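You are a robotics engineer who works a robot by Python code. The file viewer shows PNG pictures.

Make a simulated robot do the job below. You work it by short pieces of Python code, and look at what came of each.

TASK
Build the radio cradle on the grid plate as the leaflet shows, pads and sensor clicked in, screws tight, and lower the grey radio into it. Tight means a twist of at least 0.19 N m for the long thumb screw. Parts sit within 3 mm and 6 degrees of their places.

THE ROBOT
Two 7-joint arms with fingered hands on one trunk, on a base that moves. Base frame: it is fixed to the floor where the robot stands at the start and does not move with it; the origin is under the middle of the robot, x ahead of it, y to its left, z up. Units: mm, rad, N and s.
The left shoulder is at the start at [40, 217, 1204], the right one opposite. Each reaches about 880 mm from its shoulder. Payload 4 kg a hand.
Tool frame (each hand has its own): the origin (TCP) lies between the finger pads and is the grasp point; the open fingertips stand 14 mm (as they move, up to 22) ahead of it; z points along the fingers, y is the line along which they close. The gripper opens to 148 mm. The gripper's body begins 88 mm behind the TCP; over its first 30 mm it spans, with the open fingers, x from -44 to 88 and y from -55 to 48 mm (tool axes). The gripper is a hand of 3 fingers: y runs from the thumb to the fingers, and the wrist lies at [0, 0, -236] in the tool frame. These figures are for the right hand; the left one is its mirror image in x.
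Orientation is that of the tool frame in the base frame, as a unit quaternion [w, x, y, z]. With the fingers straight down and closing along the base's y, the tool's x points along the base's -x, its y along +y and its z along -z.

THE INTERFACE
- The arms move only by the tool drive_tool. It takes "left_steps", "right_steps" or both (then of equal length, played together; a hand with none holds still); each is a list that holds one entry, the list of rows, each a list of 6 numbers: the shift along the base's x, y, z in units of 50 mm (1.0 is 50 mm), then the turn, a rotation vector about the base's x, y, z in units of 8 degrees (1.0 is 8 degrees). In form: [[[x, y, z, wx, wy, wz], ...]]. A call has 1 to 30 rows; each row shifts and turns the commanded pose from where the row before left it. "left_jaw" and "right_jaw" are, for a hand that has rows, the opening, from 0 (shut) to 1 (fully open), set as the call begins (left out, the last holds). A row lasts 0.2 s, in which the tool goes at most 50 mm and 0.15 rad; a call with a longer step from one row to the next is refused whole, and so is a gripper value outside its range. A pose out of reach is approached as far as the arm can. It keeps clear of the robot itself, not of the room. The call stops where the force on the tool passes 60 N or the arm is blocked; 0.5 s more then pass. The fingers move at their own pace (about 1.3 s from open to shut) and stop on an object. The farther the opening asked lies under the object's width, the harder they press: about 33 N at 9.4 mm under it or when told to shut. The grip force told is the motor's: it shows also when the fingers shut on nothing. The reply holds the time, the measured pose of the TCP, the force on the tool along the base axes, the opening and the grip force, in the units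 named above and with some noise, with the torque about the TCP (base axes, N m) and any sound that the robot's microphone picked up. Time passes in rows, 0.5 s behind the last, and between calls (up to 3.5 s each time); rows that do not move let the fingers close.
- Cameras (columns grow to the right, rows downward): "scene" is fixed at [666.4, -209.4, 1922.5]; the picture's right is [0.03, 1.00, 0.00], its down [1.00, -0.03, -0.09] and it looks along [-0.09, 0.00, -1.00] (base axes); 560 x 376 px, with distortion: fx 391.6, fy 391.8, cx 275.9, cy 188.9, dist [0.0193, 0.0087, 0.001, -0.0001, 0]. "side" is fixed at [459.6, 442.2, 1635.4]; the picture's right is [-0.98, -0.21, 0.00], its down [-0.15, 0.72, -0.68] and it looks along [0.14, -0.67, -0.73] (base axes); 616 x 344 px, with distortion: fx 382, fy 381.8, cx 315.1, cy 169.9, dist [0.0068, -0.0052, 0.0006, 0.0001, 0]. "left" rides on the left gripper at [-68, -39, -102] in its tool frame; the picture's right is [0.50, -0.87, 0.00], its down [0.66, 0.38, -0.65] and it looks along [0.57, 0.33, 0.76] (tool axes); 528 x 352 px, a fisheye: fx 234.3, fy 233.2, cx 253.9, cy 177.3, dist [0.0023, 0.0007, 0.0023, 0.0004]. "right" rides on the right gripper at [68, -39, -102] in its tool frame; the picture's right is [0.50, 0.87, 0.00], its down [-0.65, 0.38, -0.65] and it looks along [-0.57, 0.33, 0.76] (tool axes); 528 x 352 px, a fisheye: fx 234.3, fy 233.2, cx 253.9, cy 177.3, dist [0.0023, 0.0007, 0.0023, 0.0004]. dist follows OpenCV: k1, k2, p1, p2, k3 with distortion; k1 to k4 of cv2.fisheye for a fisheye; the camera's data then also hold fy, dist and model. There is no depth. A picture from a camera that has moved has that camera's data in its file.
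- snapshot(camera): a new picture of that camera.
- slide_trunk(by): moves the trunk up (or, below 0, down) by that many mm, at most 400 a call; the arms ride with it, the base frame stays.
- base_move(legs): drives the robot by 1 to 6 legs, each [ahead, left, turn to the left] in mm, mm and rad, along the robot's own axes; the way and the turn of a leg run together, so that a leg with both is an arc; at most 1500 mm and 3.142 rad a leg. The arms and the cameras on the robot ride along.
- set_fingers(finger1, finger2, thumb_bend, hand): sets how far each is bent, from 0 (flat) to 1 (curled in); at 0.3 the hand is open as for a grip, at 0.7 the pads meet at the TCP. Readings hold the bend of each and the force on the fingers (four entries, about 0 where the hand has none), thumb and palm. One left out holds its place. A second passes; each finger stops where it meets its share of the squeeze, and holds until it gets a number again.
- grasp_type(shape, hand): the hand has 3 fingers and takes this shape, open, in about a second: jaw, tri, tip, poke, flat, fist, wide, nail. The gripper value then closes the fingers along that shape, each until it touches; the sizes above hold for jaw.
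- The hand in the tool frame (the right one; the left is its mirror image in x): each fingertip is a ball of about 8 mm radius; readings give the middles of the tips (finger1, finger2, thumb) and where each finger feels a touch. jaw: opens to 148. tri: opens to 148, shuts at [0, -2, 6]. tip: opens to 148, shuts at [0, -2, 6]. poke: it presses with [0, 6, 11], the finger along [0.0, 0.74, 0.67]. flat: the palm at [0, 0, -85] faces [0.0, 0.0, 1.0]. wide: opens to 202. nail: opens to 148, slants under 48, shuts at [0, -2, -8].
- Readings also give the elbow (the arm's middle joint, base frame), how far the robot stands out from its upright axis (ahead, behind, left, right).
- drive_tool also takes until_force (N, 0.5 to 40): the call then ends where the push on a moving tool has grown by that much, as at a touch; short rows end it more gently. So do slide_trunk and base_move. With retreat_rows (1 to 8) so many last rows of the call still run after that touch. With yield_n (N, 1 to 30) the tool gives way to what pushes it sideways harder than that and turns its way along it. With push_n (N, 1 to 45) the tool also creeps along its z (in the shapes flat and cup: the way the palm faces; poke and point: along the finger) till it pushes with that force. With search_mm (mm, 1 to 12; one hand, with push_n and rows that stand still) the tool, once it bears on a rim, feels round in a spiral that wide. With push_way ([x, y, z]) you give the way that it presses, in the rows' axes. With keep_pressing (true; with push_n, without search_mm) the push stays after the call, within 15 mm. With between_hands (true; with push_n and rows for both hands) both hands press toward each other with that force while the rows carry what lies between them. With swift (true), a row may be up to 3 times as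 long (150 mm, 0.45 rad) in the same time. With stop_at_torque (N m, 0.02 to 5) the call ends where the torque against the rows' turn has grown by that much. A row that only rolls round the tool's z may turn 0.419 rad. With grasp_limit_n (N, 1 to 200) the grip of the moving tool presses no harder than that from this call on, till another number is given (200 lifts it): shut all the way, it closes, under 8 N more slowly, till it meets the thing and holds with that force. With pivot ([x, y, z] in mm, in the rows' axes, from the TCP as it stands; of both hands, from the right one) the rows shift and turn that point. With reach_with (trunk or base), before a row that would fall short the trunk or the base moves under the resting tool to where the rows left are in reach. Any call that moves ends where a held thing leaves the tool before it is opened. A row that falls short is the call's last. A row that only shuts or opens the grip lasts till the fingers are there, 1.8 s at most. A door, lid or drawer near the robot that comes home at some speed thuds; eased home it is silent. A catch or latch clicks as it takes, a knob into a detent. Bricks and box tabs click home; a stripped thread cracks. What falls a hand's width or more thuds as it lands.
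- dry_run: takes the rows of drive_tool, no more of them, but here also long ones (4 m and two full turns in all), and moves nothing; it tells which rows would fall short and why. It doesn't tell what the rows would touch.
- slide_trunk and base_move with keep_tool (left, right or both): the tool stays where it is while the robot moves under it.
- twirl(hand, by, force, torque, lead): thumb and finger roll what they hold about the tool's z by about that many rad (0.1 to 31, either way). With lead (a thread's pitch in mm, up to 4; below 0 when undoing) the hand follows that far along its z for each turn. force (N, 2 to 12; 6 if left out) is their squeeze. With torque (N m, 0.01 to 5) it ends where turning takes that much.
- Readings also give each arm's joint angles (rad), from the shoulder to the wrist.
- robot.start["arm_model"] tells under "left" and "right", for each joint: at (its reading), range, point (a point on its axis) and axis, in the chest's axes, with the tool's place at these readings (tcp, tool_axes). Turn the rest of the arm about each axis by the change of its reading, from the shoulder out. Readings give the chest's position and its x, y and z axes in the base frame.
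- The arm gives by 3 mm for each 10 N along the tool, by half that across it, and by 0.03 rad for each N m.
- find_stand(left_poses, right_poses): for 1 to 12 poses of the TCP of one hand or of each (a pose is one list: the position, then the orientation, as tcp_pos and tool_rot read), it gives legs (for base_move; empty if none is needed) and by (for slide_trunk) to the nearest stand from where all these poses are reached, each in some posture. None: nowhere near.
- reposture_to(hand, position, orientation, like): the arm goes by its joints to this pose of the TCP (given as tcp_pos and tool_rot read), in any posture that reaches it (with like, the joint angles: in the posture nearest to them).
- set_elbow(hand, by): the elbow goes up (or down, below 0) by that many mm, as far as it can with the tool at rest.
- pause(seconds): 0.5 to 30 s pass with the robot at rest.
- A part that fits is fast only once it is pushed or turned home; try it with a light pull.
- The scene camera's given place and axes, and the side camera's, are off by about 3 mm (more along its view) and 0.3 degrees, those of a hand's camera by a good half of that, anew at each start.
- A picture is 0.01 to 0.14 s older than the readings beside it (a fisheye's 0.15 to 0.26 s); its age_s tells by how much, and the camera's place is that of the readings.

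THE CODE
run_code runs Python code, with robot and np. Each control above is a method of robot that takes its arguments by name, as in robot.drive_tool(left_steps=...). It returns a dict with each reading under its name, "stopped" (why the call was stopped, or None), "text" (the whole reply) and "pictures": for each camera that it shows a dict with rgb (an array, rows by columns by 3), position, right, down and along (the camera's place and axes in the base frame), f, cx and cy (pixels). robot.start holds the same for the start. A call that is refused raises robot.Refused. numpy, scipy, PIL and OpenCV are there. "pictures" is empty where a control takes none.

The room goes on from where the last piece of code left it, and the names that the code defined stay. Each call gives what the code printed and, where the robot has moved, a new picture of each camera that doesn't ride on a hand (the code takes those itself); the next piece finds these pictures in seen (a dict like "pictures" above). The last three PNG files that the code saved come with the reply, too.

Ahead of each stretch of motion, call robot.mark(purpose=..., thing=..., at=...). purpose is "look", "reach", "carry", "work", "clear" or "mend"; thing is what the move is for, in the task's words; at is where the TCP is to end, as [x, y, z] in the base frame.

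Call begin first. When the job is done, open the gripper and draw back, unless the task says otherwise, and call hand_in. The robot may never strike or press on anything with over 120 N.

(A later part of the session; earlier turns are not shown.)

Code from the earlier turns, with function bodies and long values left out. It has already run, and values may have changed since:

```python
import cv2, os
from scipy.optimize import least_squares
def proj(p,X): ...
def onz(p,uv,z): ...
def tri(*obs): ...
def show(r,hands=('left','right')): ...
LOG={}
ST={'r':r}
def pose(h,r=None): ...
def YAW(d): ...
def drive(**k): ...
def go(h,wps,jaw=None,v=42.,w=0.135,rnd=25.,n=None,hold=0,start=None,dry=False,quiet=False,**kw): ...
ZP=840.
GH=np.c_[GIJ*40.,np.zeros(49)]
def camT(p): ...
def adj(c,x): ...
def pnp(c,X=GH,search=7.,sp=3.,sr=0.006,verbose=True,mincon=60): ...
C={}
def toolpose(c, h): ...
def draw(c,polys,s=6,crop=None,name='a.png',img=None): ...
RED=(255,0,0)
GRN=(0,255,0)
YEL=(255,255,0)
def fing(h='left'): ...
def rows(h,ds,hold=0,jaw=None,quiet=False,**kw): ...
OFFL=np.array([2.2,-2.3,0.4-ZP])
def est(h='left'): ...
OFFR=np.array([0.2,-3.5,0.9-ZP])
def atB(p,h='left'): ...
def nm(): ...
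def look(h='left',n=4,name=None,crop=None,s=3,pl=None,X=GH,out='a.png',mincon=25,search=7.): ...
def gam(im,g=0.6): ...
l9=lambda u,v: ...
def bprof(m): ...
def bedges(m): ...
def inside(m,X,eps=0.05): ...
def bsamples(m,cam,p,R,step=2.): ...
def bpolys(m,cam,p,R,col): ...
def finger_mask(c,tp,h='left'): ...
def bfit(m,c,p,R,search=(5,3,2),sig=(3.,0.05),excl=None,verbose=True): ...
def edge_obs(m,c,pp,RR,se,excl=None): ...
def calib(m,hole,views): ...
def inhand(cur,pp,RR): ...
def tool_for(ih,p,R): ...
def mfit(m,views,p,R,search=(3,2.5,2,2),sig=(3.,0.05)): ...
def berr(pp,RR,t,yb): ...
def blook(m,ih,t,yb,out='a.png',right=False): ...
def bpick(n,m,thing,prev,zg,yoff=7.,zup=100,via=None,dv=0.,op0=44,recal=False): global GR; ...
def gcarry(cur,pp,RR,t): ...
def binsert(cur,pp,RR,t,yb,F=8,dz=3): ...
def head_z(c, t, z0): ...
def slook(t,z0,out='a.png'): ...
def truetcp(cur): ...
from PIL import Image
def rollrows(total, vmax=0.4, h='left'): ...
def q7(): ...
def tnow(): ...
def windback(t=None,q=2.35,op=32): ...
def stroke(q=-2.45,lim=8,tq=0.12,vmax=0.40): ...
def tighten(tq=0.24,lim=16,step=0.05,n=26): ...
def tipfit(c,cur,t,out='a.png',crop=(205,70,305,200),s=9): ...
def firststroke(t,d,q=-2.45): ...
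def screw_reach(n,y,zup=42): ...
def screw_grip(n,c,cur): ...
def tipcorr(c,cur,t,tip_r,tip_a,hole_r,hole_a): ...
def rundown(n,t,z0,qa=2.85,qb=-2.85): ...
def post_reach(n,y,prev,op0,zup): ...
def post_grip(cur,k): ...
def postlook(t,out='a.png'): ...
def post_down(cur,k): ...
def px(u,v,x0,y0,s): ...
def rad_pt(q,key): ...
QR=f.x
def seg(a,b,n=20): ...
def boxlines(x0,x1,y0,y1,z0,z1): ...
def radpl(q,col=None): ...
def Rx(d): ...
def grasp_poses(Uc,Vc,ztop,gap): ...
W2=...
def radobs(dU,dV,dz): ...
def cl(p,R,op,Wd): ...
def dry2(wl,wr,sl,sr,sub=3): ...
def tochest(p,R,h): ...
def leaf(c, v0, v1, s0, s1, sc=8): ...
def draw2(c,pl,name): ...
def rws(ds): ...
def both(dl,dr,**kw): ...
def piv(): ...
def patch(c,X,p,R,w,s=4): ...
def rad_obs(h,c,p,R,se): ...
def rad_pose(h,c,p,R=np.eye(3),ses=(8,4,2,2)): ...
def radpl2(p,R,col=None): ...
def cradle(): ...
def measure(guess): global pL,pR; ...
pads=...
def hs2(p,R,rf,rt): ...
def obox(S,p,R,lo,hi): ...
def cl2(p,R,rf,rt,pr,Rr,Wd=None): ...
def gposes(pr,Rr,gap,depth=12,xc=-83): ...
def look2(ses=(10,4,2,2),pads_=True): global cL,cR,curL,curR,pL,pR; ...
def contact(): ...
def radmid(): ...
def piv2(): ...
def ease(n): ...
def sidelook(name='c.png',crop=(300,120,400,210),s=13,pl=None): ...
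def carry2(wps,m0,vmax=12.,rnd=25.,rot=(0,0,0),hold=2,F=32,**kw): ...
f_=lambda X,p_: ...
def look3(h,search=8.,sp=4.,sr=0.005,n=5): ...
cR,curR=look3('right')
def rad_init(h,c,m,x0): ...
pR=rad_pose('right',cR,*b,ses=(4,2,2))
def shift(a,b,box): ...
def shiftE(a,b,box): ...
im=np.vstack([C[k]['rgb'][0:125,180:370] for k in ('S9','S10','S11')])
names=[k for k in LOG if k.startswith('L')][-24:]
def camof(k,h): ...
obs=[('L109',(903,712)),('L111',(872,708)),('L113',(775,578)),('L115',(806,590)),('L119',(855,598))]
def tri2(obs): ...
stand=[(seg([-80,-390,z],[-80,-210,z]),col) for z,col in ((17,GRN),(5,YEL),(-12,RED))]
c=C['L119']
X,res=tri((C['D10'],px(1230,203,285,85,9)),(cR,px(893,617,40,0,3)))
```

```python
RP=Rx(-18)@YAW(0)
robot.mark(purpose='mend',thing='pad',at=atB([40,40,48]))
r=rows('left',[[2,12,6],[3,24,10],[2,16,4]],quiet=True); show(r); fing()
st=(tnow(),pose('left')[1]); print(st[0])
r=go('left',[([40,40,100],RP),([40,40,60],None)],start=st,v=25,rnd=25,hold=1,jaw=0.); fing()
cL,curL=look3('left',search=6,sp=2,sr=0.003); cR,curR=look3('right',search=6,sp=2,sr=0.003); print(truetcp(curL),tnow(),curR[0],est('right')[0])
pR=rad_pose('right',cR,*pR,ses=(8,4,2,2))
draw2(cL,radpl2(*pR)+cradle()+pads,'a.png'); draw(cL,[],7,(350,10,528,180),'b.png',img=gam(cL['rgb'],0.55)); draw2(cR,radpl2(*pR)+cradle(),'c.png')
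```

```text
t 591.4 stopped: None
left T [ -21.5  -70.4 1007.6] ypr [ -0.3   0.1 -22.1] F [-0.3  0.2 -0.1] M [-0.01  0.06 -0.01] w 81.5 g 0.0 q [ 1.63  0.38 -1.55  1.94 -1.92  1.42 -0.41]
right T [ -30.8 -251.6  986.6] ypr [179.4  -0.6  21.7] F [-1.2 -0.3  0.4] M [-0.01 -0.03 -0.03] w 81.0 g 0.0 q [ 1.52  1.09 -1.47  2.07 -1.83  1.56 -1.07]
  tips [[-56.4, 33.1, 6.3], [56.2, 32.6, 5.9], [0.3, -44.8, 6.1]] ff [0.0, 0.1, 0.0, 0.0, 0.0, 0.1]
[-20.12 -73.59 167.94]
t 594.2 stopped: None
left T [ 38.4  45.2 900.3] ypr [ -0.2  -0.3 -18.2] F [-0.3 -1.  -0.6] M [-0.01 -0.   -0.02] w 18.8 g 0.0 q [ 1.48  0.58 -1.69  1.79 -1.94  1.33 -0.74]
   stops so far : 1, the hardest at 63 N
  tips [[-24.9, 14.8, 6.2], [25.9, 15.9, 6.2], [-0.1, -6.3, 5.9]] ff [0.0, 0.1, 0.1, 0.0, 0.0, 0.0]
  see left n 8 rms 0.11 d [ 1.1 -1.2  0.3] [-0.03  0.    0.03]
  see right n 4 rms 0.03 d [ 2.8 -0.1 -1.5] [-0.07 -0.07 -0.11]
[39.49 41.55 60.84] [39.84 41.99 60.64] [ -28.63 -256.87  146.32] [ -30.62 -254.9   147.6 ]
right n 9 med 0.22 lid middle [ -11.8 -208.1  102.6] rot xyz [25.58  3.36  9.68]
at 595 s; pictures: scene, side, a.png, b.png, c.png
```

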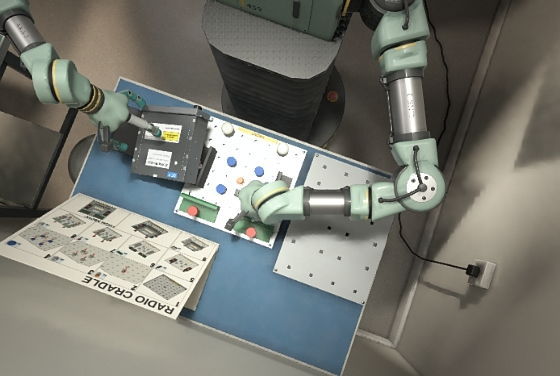

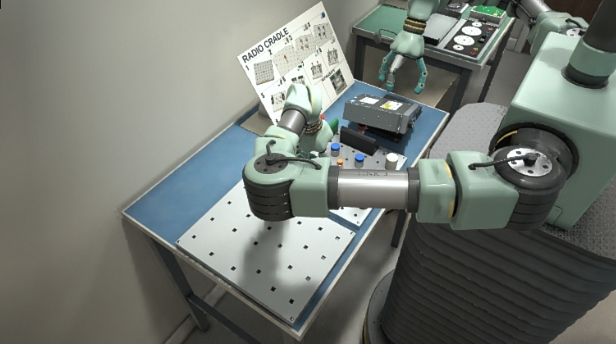

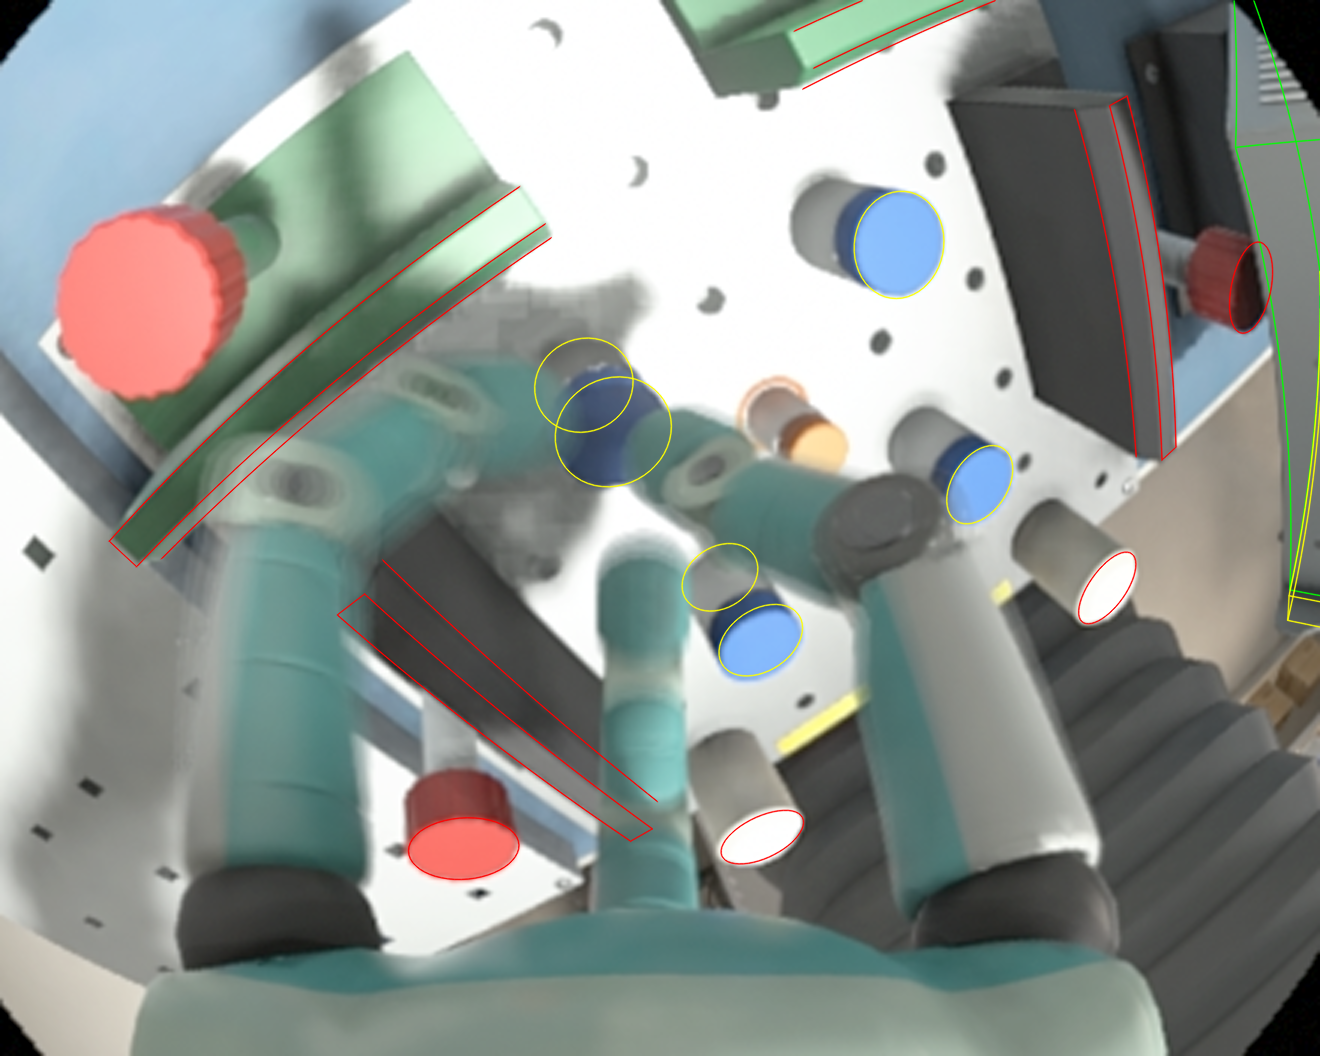

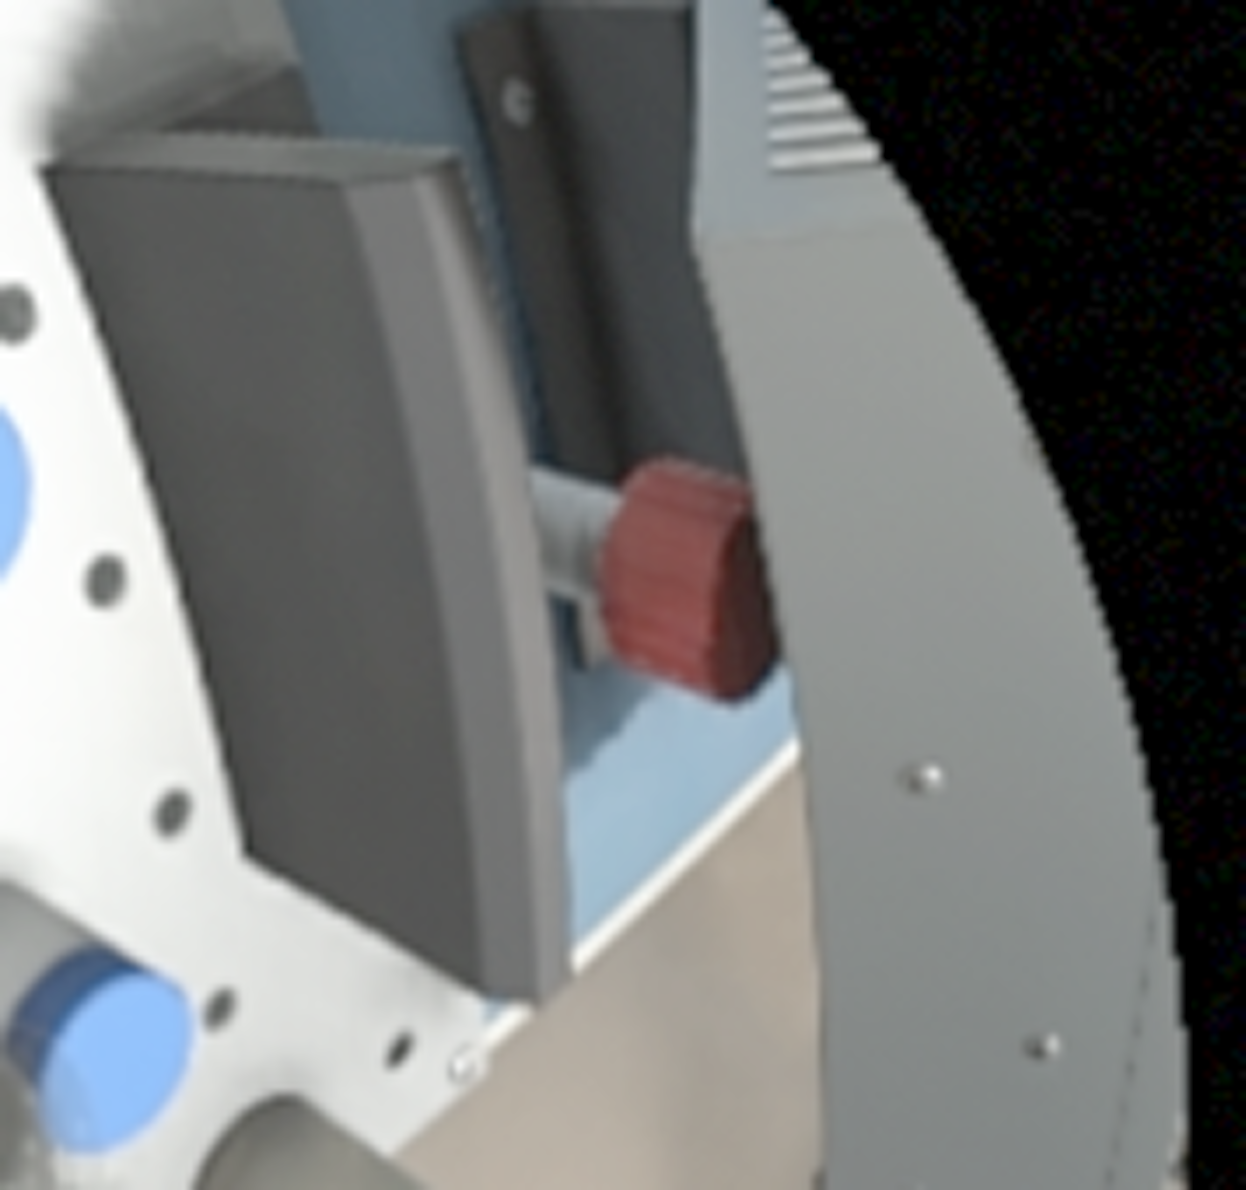

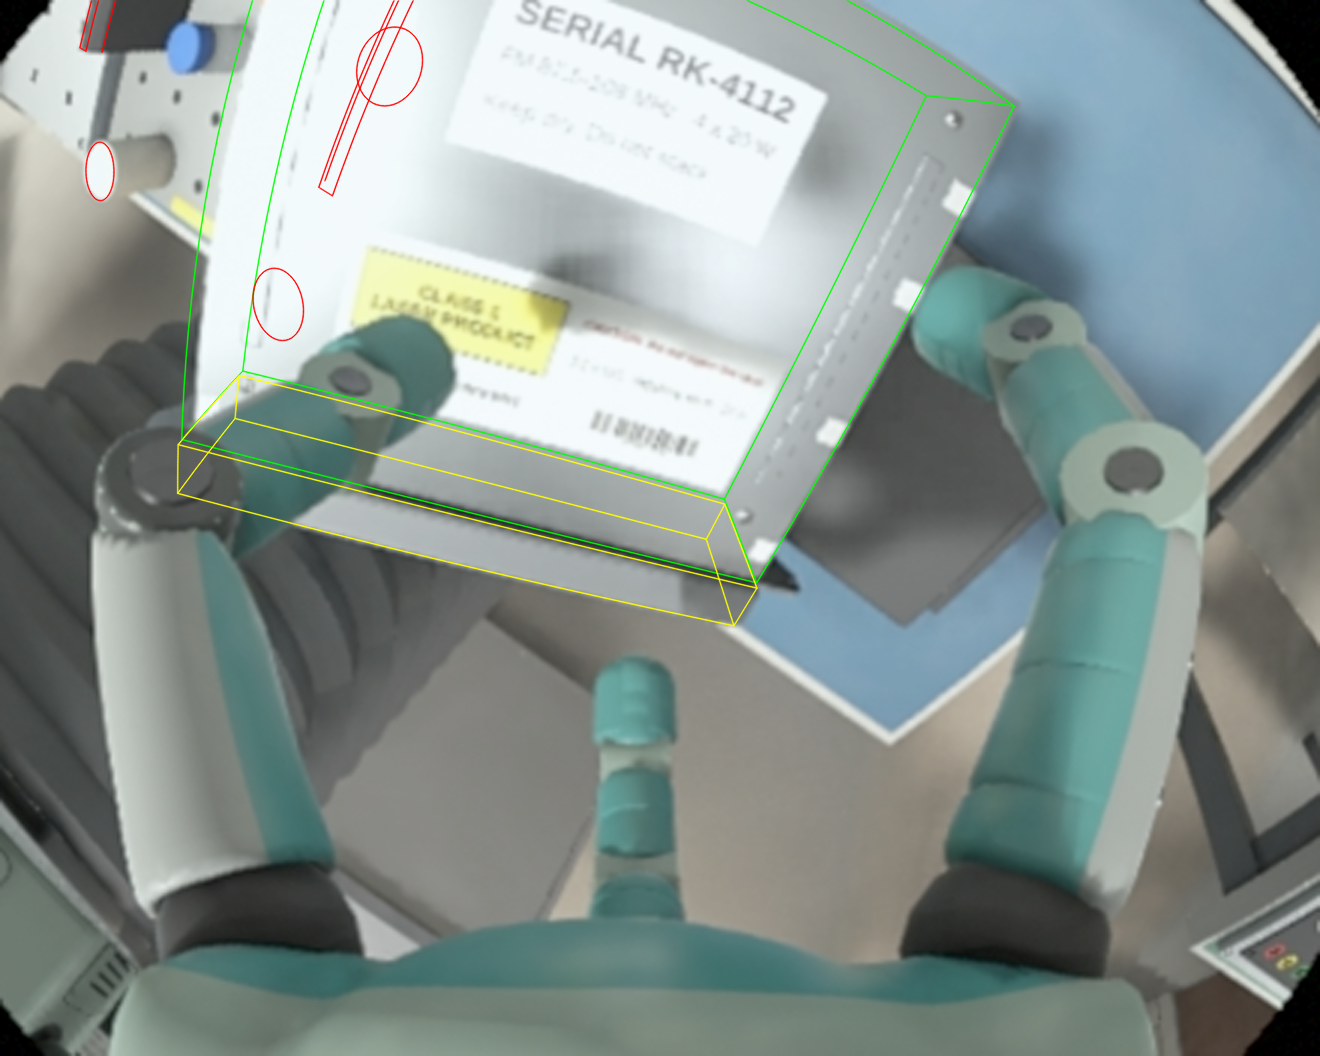

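```python
import inspect
r=robot.pause(seconds=0.5); ST['r']=r
show(r); fing('left'); fing('right'); print(tnow(), est('right')[0])
print(r['text'])
cL,curL=look('left',name=nm(),out=None)
draw2(cL,cradle()+pads,'a.png')
from PIL import Image
p=robot.snapshot(camera='side')['pictures']['side']['rgb']; Image.fromarray(p).resize((1232,688),Image.LANCZOS).save('c.png')
```

```text
t 595.3 stopped: None
left T [ 38.4  45.1 900.5] ypr [ -0.2  -0.3 -18.2] F [ 1.1 -0.1 -0.7] M [ 0.02 -0.    0.02] w 0.1 g 0.0 q [ 1.48  0.58 -1.69  1.79 -1.94  1.33 -0.74]
right T [ -30.9 -251.3  986.7] ypr [179.4  -0.6  21.7] F [1.1 0.5 0.1] M [ 0.01 -0.01 -0.02] w 81.0 g 0.1 q [ 1.52  1.09 -1.47  2.07 -1.83  1.56 -1.07]
  tips [[-10.5, 5.9, 6.8], [11.9, 5.6, 7.8], [-0.1, -3.2, 6.2]] ff [0.0, 0.0, 0.0, 0.0, 0.0, 0.0]
  tips [[56.7, 31.1, 6.3], [-56.6, 31.8, 6.1], [-0.4, -44.7, 5.7]] ff [0.0, 0.1, 0.0, 0.1, 0.1, 0.1]
[39.78 41.87 60.84] [ -30.65 -254.81  147.6 ]
clock: 595.3
left_tcp_pos: [598.3, -278.2, 900.5]
left_tool_rot: [-0.027, 0.186, 0.97, -0.156]
left_force: [1.0, -0.5, -0.7]
left_mean force: [-0.07, -0.17, 0.19]
left_torque: [0.02, -0.01, 0.02]
left_width: 0.1
left_gripper_force: 0.0
left_shape: tip
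left_bend: [0.68, 0.67, 0.7]
left_finger forces: [0.0, 0.0, 0.0, 0.0, 0.0, 0.0]
left_fingertips: [[-10.5, 5.9, 6.8], [11.9, 5.6, 7.8], [-0.1, -3.2, 6.2]]
left_joint angles: [1.482, 0.583, -1.686, 1.794, -1.944, 1.326, -0.745]
left_elbow: [600.7, 65.7, 1169.9]
right_tcp_pos: [424.8, -528.3, 986.7]
right_tool_rot: [-0.184, 0.964, -0.19, 0.039]
right_force: [1.2, 0.1, 0.1]
right_mean force: [0.06, 0.35, -0.22]
right_torque: [0.01, -0.01, -0.02]
right_width: 81.0
right_gripper_force: 0.1
right_shape: fingers
right_bend: [0.39, 0.39, 0.49]
right_finger forces: [0.0, 0.1, 0.0, 0.1, 0.1, 0.1]
right_fingertips: [[56.7, 31.1, 6.3], [-56.6, 31.8, 6.1], [-0.4, -44.7, 5.7]]
right_joint angles: [1.515, 1.089, -1.471, 2.072, -1.826, 1.56, -1.068]
right_elbow: [138.5, -740.3, 1193.6]
trunk travel left (down, up): [-375.0, 131.0]
robot x, y, heading: [120.0, -158.4, -0.39]
stands out: [582.0, 276.0, 458.0, 596.0]
chest position: [123.6, -163.8, 1201.3]
chest axes: [[0.9267, -0.3757, -0.0044], [0.3757, 0.9267, 0.0008], [0.0038, -0.0024, 1.0]]
stops so far: 1, the hardest at 63 N
  see: n 8 rms 0.1 d [ 1.  -1.1  0.4] tcp [40.67 41.13 61.07] [  0.03  -0.28 -18.37]
at 595 s; pictures: scene, side, a.png, c.png
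```

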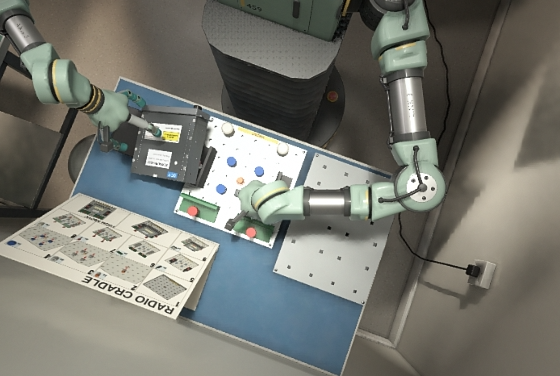

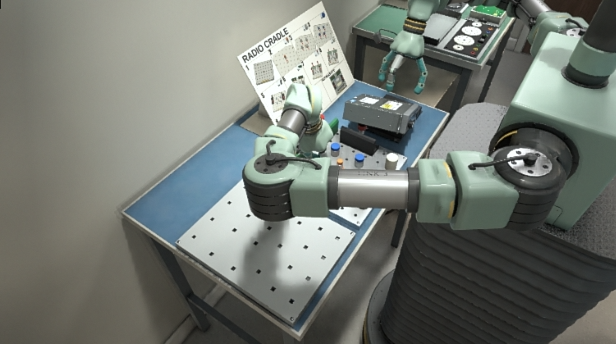

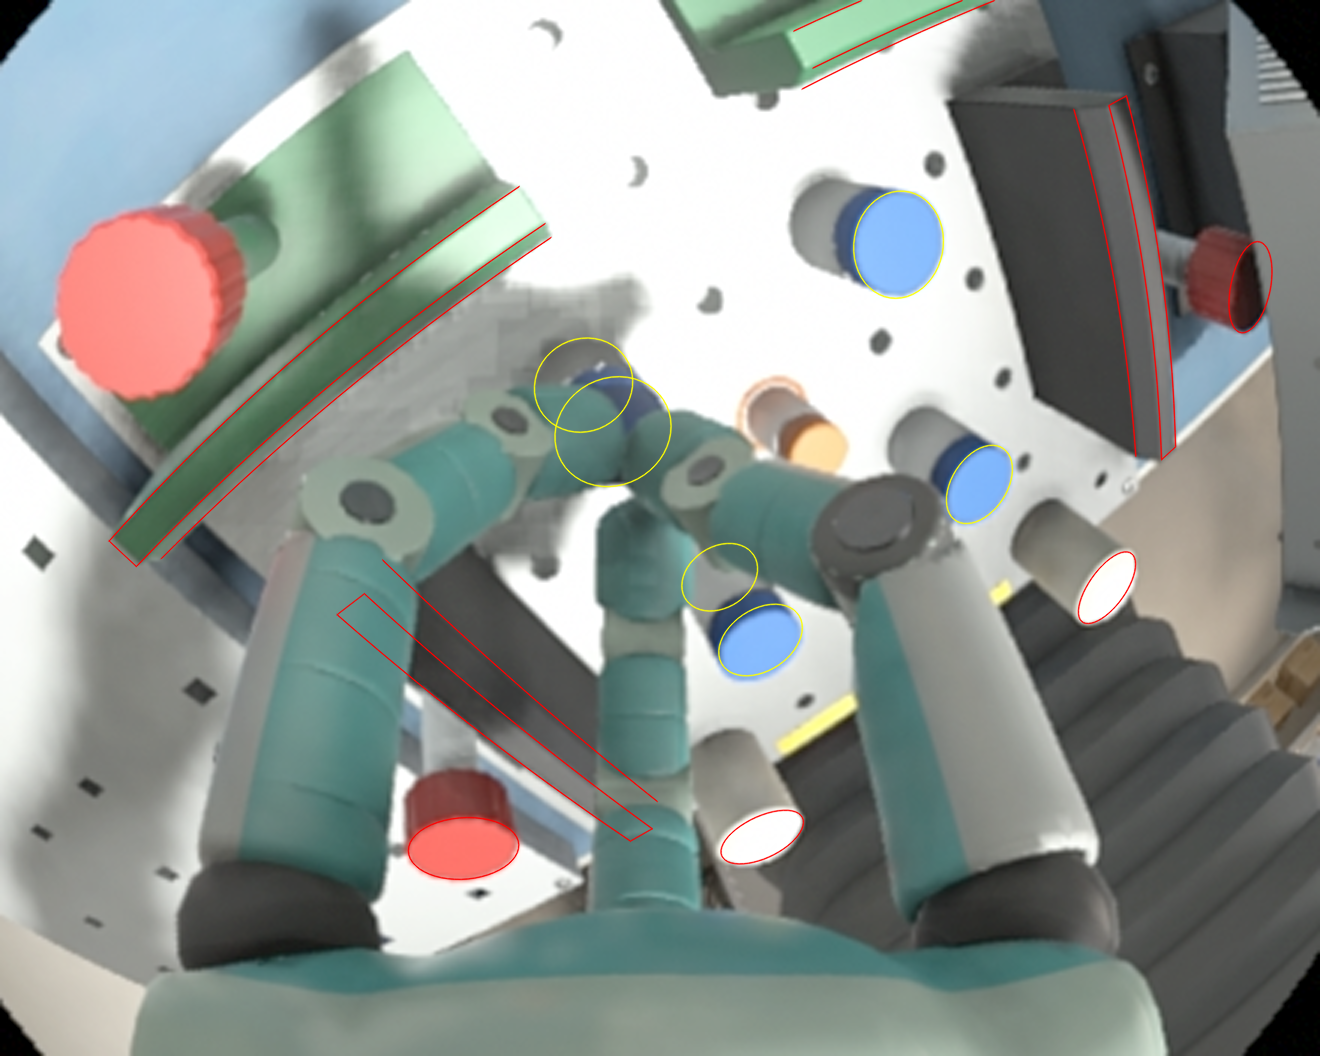

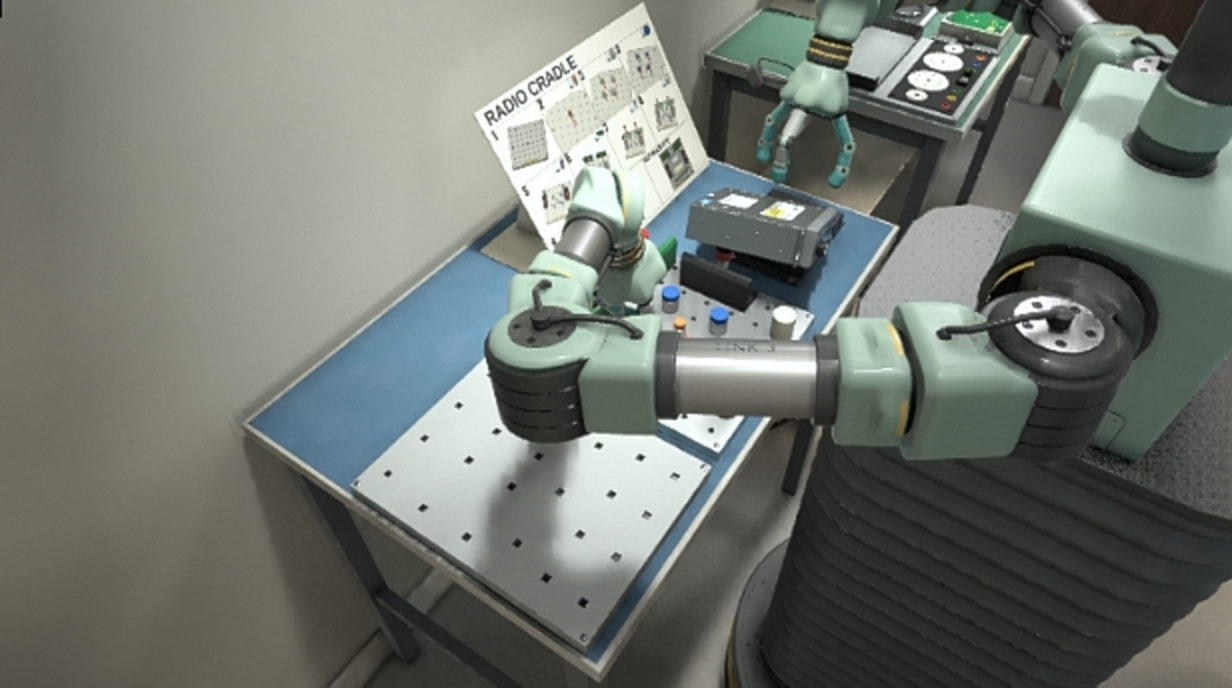

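```python
r=ST['r']; tp=np.array(r['left_fingertips']); Rn=pose('left')[1]
print((tp@Rn.T).round(1))
print('pads',[ (np.round(np.mean(p[0] if isinstance(p,tuple) else p,0),1)) for p in pads])
print(W2.keys()); 
off={0:tp[0]@Rn.T,1:tp[1]@Rn.T}
targets=[('BL',(40,40,33),0),('FL',(-40,40,33),1),('S',(0,0,28),1),('FR',(-40,-40,33),1),('BR',(40,-40,33),0)]
PT={}
for n_,t_,k in targets:
    p=np.array(t_,float)+[0,0,8]-off[k]; PT[n_]=p
    print(n_,p.round(1),cl2(p,Rn,12,4,*pR,W2))
```

```text
[[ 10.6   3.5  -8.2]
 [-11.8   2.9  -9.2]
 [  0.1  -5.   -4.9]]
pads [array([40.3, 40. , 33. ]), array([ 40.3, -40. ,  33. ]), array([-39.7,  40. ,  33. ]), array([-39.7, -40. ,  33. ]), array([40.3, 40. ,  0. ]), array([-39.7,  40. ,   0. ])]
dict_keys(['bkL', 'bkR', 'bkLf', 'bkRf', 'sL', 'sR', 's2', 's3', 'pL', 'pR', 'gL', 'gR'])
BL [29.4 36.5 49.2] {'bkL': 18.5, 'gL': 18.7, 'fing': 135.0, 'thumb': 98.4, 'ear': 173.0}
FL [-28.2  37.1  50.2] {'bkL': 18.9, 'fing': 144.7, 'thumb': 108.5, 'ear': 135.5}
S [11.8 -2.9 45.2] {'fing': 103.8, 'thumb': 62.2, 'ear': 135.0}
FR [-28.2 -42.9  50.2] {'bkR': 22.1, 'fing': 73.8, 'thumb': 29.7, 'ear': 79.7}
BR [ 29.4 -43.5  49.2] {'bkR': 21.3, 'gR': 18.8, 'fing': 64.8, 'thumb': 20.0, 'ear': 131.3}
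at 595 s; pictures: none, as the robot has not moved
```

```python
def press_hop(name,nxt,F=11.,zh=5.):
    p=PT[name]; robot.mark(purpose='mend',thing='pad' if name!='S' else 'sensor',at=atB(p))
    t=tnow(); d=p+[0,0,3.0]-t; n=max(1,int(np.ceil(np.linalg.norm(d)/5)))
    ds=[list(d/n)]*n+[[0,0,-1.5]]*7
    ret=[]
    if nxt is not None:
        D=PT[nxt]+[0,0,zh]-(p-[0,0,3.]); 
        e=ease(5); zz=np.array([9,4,1,0,0.]); zz[3:]=(D[2]-14)/2
        ret=[[0,0,zz[0]]]+[[D[0]*ee,D[1]*ee,z_] for ee,z_ in zip(ease(4),zz[1:])]
    r=rows('left',ds+ret,until_force=F,**({'retreat_rows':len(ret)} if ret else {}))
    print('now',tnow().round(1), r.get('sound'))
    return r
r=press_hop('BL','FL'); print(r['text'])
```

```text
t 599.3 stopped: None
left T [-29.4  39.8 899.7] ypr [ -0.2  -0.3 -18.2] F [ 0.1  0.5 -1. ] M [0.03 0.   0.  ] w 0.1 g 32.8 q [ 1.46  0.63 -1.7   2.06 -2.08  1.33 -0.5 ]
   a touch in row 10; it went on from row 11 : 
   stops so far : 1, the hardest at 63 N
  tips [[-5.3, 5.0, 6.1], [5.5, 5.1, 5.1], [-0.7, -2.9, 5.2]] ff [0.1, 0.0, 0.0, 0.0, 0.0, 0.0]
now [-28.   36.5  60. ] None
clock: 599.3
left_tcp_pos: [533.3, -258.2, 899.7]
left_tool_rot: [-0.027, 0.186, 0.97, -0.156]
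left_force: [0.3, 0.4, -1.0]
left_torque: [0.03, -0.01, 0.0]
left_width: 0.1
left_gripper_force: 32.8
left_shape: tip
left_bend: [0.71, 0.71, 0.7]
left_finger forces: [0.1, 0.0, 0.0, 0.0, 0.0, 0.0]
left_fingertips: [[-5.3, 5.0, 6.1], [5.5, 5.1, 5.1], [-0.7, -2.9, 5.2]]
left_joint angles: [1.464, 0.634, -1.695, 2.063, -2.079, 1.332, -0.503]
left_elbow: [598.1, 85.6, 1164.8]
right_tcp_pos: [424.9, -528.4, 986.7]
right_tool_rot: [-0.184, 0.964, -0.19, 0.038]
right_force: [-0.3, -0.3, 0.1]
right_torque: [-0.01, 0.0, 0.02]
right_width: 81.0
right_gripper_force: 0.0
right_shape: fingers
right_bend: [0.39, 0.39, 0.49]
right_finger forces: [0.0, 0.0, 0.0, 0.0, 0.0, 0.1]
right_fingertips: [[56.7, 31.1, 6.3], [-56.6, 31.8, 6.1], [-0.4, -44.7, 5.7]]
right_joint angles: [1.515, 1.087, -1.471, 2.07, -1.826, 1.56, -1.068]
right_elbow: [138.5, -740.3, 1193.6]
left joints allow a turn about the tool's z of: [2.618, -4.189]
a touch in row 10; it went on from row 11
trunk travel left (down, up): [-372.0, 133.0]
robot x, y, heading: [120.0, -158.4, -0.39]
stands out: [515.0, 276.0, 473.0, 596.0]
chest position: [123.5, -163.7, 1201.3]
chest axes: [[0.9267, -0.3757, -0.0042], [0.3757, 0.9267, 0.0008], [0.0036, -0.0023, 1.0]]
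stops so far: 1, the hardest at 63 N
at 599 s; pictures: scene, side
```

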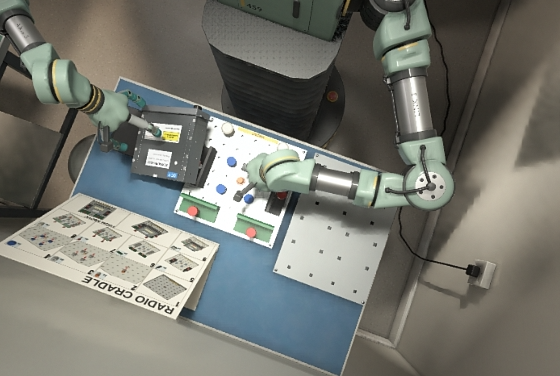

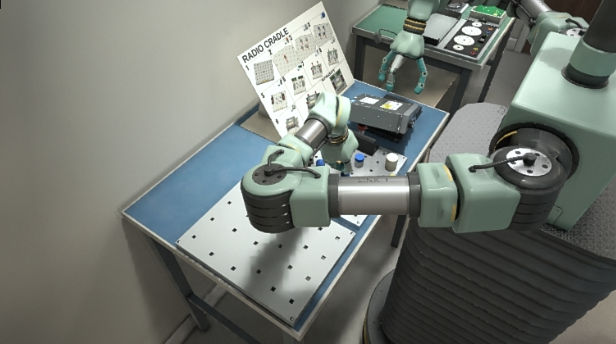

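```python
cL,curL=look('left',name=nm(),out=None)
draw2(cL,cradle()+pads,'a.png')
print(truetcp(curL))
```

```text
see: n 10 rms 0.11 d [ 1.2 -1.4  0.5] tcp [-26.69  35.95  60.16] [  0.14  -0.39 -18.35]
[-27.92  36.37  60.01]
at 599 s; pictures: a.png
```

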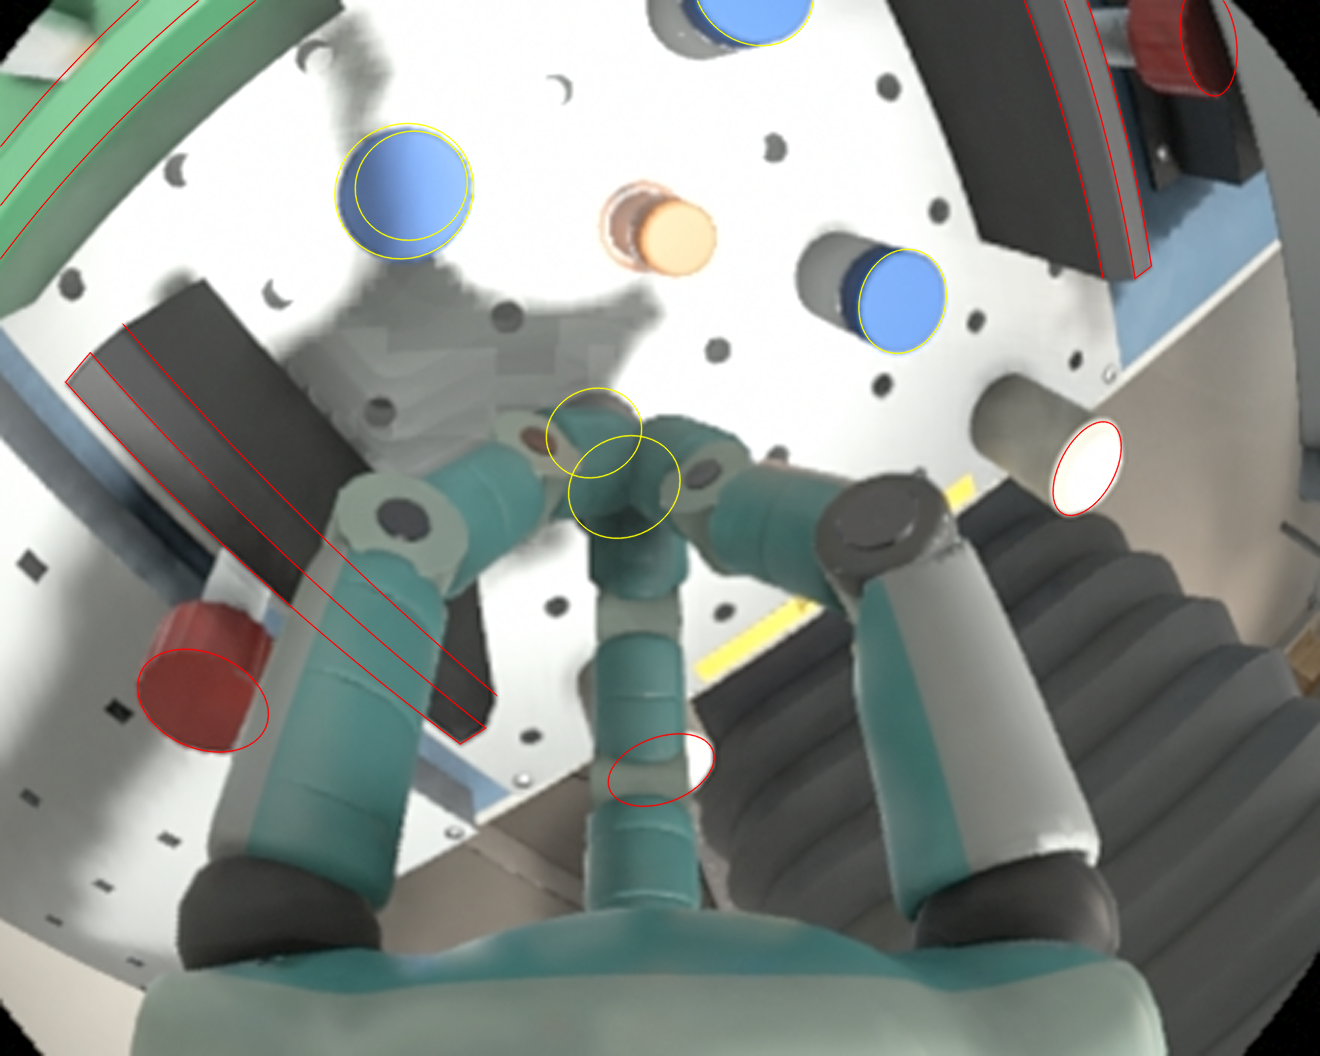

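```python
for n_,t_,k in targets: PT[n_]=np.array(t_,float)+[0,-3,14.9]
def press_hop(name,nxt,F=11.,zh=4.):
    p=PT[name]; robot.mark(purpose='mend',thing='pad' if name!='S' else 'sensor',at=atB(p))
    t=tnow(); d=p+[0,0,2.5]-t; n=max(1,int(np.ceil(np.linalg.norm(d)/5)))
    ds=[list(d/n)]*n+[[0,0,-1.5]]*8
    ret=[]
    if nxt is not None:
        D=PT[nxt]+[0,0,zh]-(p+[0,0,0.]); up=max(7.,D[2]+3)
        zz=[up,2,0,(D[2]-up-2)/2,(D[2]-up-2)/2]
        ret=[[0,0,zz[0]]]+[[D[0]*ee,D[1]*ee,z_] for ee,z_ in zip(ease(4),zz[1:])]
    r=rows('left',ds+ret,quiet=True,until_force=F,**({'retreat_rows':len(ret)} if ret else {}))
    print(name,'n',n,'now',tnow().round(1),'stopped',r['stopped'],[l for l in r['text'].split('\n') if 'touch' in l or 'sound' in l or 'hear' in l])
    return r
r=press_hop('FL','S')
```

```text
FL n 4 now [-1.4 -2.  51.1] stopped None ['a touch in row 9; it went on from row 13', 'heard: snap']
at 603 s; pictures: scene, side
```

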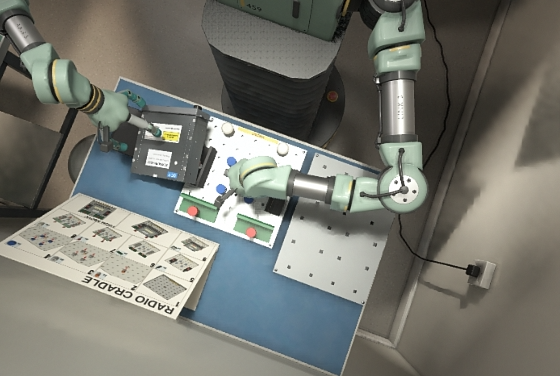

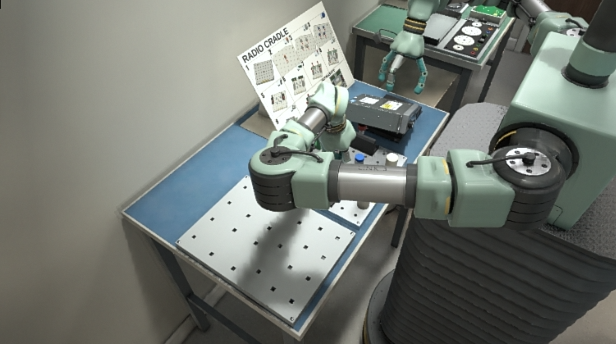

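```python
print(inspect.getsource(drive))
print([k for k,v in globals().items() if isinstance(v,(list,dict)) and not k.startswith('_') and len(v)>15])
print(ST.keys())
print(r['text'])
cL,curL=look('left',name=nm(),out=None)
draw2(cL,cradle()+pads,'a.png')
```

```text
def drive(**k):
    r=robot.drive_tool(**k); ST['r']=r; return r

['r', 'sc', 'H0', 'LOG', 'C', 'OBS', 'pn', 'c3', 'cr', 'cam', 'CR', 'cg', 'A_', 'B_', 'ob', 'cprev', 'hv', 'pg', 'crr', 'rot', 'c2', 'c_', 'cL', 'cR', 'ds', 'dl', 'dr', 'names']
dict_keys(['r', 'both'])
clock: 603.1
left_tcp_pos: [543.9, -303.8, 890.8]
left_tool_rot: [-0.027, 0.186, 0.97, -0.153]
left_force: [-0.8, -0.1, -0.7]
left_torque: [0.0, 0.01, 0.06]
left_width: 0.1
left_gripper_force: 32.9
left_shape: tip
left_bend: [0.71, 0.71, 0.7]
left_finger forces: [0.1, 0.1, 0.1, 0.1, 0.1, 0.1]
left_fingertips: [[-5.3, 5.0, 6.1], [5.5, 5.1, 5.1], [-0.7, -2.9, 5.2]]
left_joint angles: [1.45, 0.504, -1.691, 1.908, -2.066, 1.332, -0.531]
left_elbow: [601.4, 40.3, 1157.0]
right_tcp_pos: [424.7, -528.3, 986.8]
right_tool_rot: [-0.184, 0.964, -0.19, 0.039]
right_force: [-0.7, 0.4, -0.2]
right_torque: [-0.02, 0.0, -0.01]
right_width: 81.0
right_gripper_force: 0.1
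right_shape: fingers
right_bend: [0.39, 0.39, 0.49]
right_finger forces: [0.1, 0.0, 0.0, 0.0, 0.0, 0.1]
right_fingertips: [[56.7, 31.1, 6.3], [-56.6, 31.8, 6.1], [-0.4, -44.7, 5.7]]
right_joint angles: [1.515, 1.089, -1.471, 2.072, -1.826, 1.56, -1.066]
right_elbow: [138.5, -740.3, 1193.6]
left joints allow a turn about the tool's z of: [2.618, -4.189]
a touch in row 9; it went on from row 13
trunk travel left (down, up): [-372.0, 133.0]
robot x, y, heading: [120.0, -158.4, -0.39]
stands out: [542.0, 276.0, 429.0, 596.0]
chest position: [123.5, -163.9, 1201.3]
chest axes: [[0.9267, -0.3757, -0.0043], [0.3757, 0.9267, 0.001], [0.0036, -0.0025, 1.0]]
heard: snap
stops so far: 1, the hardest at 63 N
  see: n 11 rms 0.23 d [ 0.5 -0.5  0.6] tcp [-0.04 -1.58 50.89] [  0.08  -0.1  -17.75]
at 603 s; pictures: a.png
```

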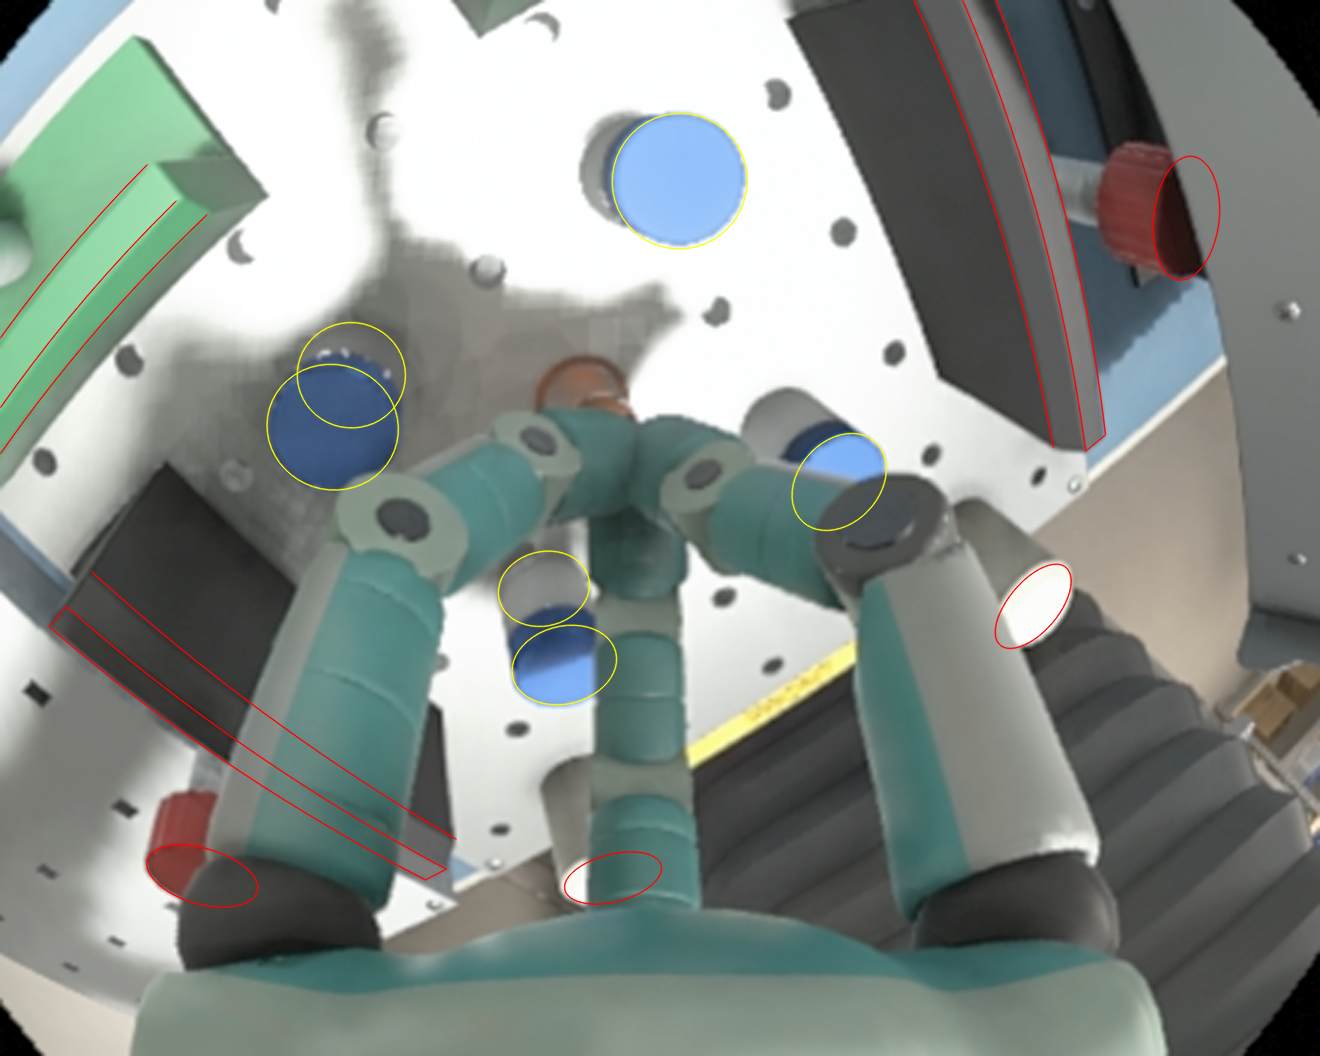

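```python
print(type(LOG),len(LOG)); 
x=LOG[0] if isinstance(LOG,list) else list(LOG.items())[0]
print(type(x), str(x)[:300])
for e in (LOG if isinstance(LOG,list) else LOG.values()):
    s=str(e)
    if 'heard' in s:
        import re
        print(re.findall(r"clock'?:? ?([0-9.]+)",s)[:1], re.findall(r"heard'?: ?'?[^\\\n']*",s)[:2])
```

```text
<class 'dict'> 141
<class 'tuple'> ('L1', {'position': array([ 674.8, -207.5, 1236.9]), 'right': array([-0.79, -0.62,  0.  ]), 'down': array([-0.47,  0.59,  0.66]), 'along': array([-0.4 ,  0.52, -0.76]), 'f': 234.3, 'cx': 253.9, 'cy': 177.3, 'fy': 233.2, 'dist': array([0., 0., 0., 0.]), 'model': 'fisheye', 'age_s': 0.184, 'rgb': arra
at 603 s; pictures: none, as the robot has not moved
```

```python
r=press_hop('S','FR',F=10.)
```

```text
S n 2 now [-40.3 -43.5  53.9] stopped None ['a touch in row 6; it went on from row 11']
at 606 s; pictures: scene, side
```

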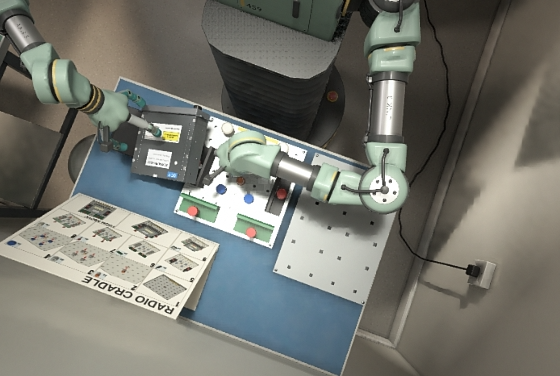

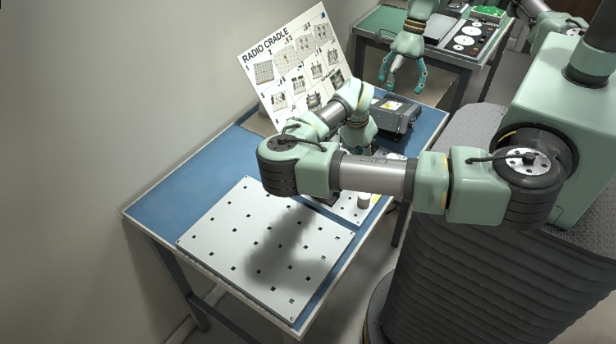

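```python
r=press_hop('FR','BR')
p=PT['BR']; robot.mark(purpose='mend',thing='pad',at=atB(p))
t=tnow(); d=p+[0,0,2.5]-t; n=max(1,int(np.ceil(np.linalg.norm(d)/5)))
r=rows('left',[list(d/n)]*n+[[0,0,-1.5]]*8+[[0,2,8]],quiet=True,until_force=11.,retreat_rows=1)
print('BR now',tnow().round(1),r['stopped'],[l for l in r['text'].split('\n') if 'touch' in l or 'hear' in l])
cL,curL=look('left',name=nm(),out=None)
draw2(cL,cradle()+pads+radpl2(*pR),'a.png')
```

```text
FR n 1 now [ 39.5 -44.3  54.8] stopped None ['a touch in row 6; it went on from row 10']
BR now [ 41.9 -39.7  59. ] None ['a touch in row 7; it went on from row 10']
  see: n 7 rms 0.12 d [ 0.6 -0.5 -1.1] tcp [ 43.2  -40.59  57.99] [  0.1   -0.44 -17.92]
at 612 s; pictures: scene, side, a.png
```

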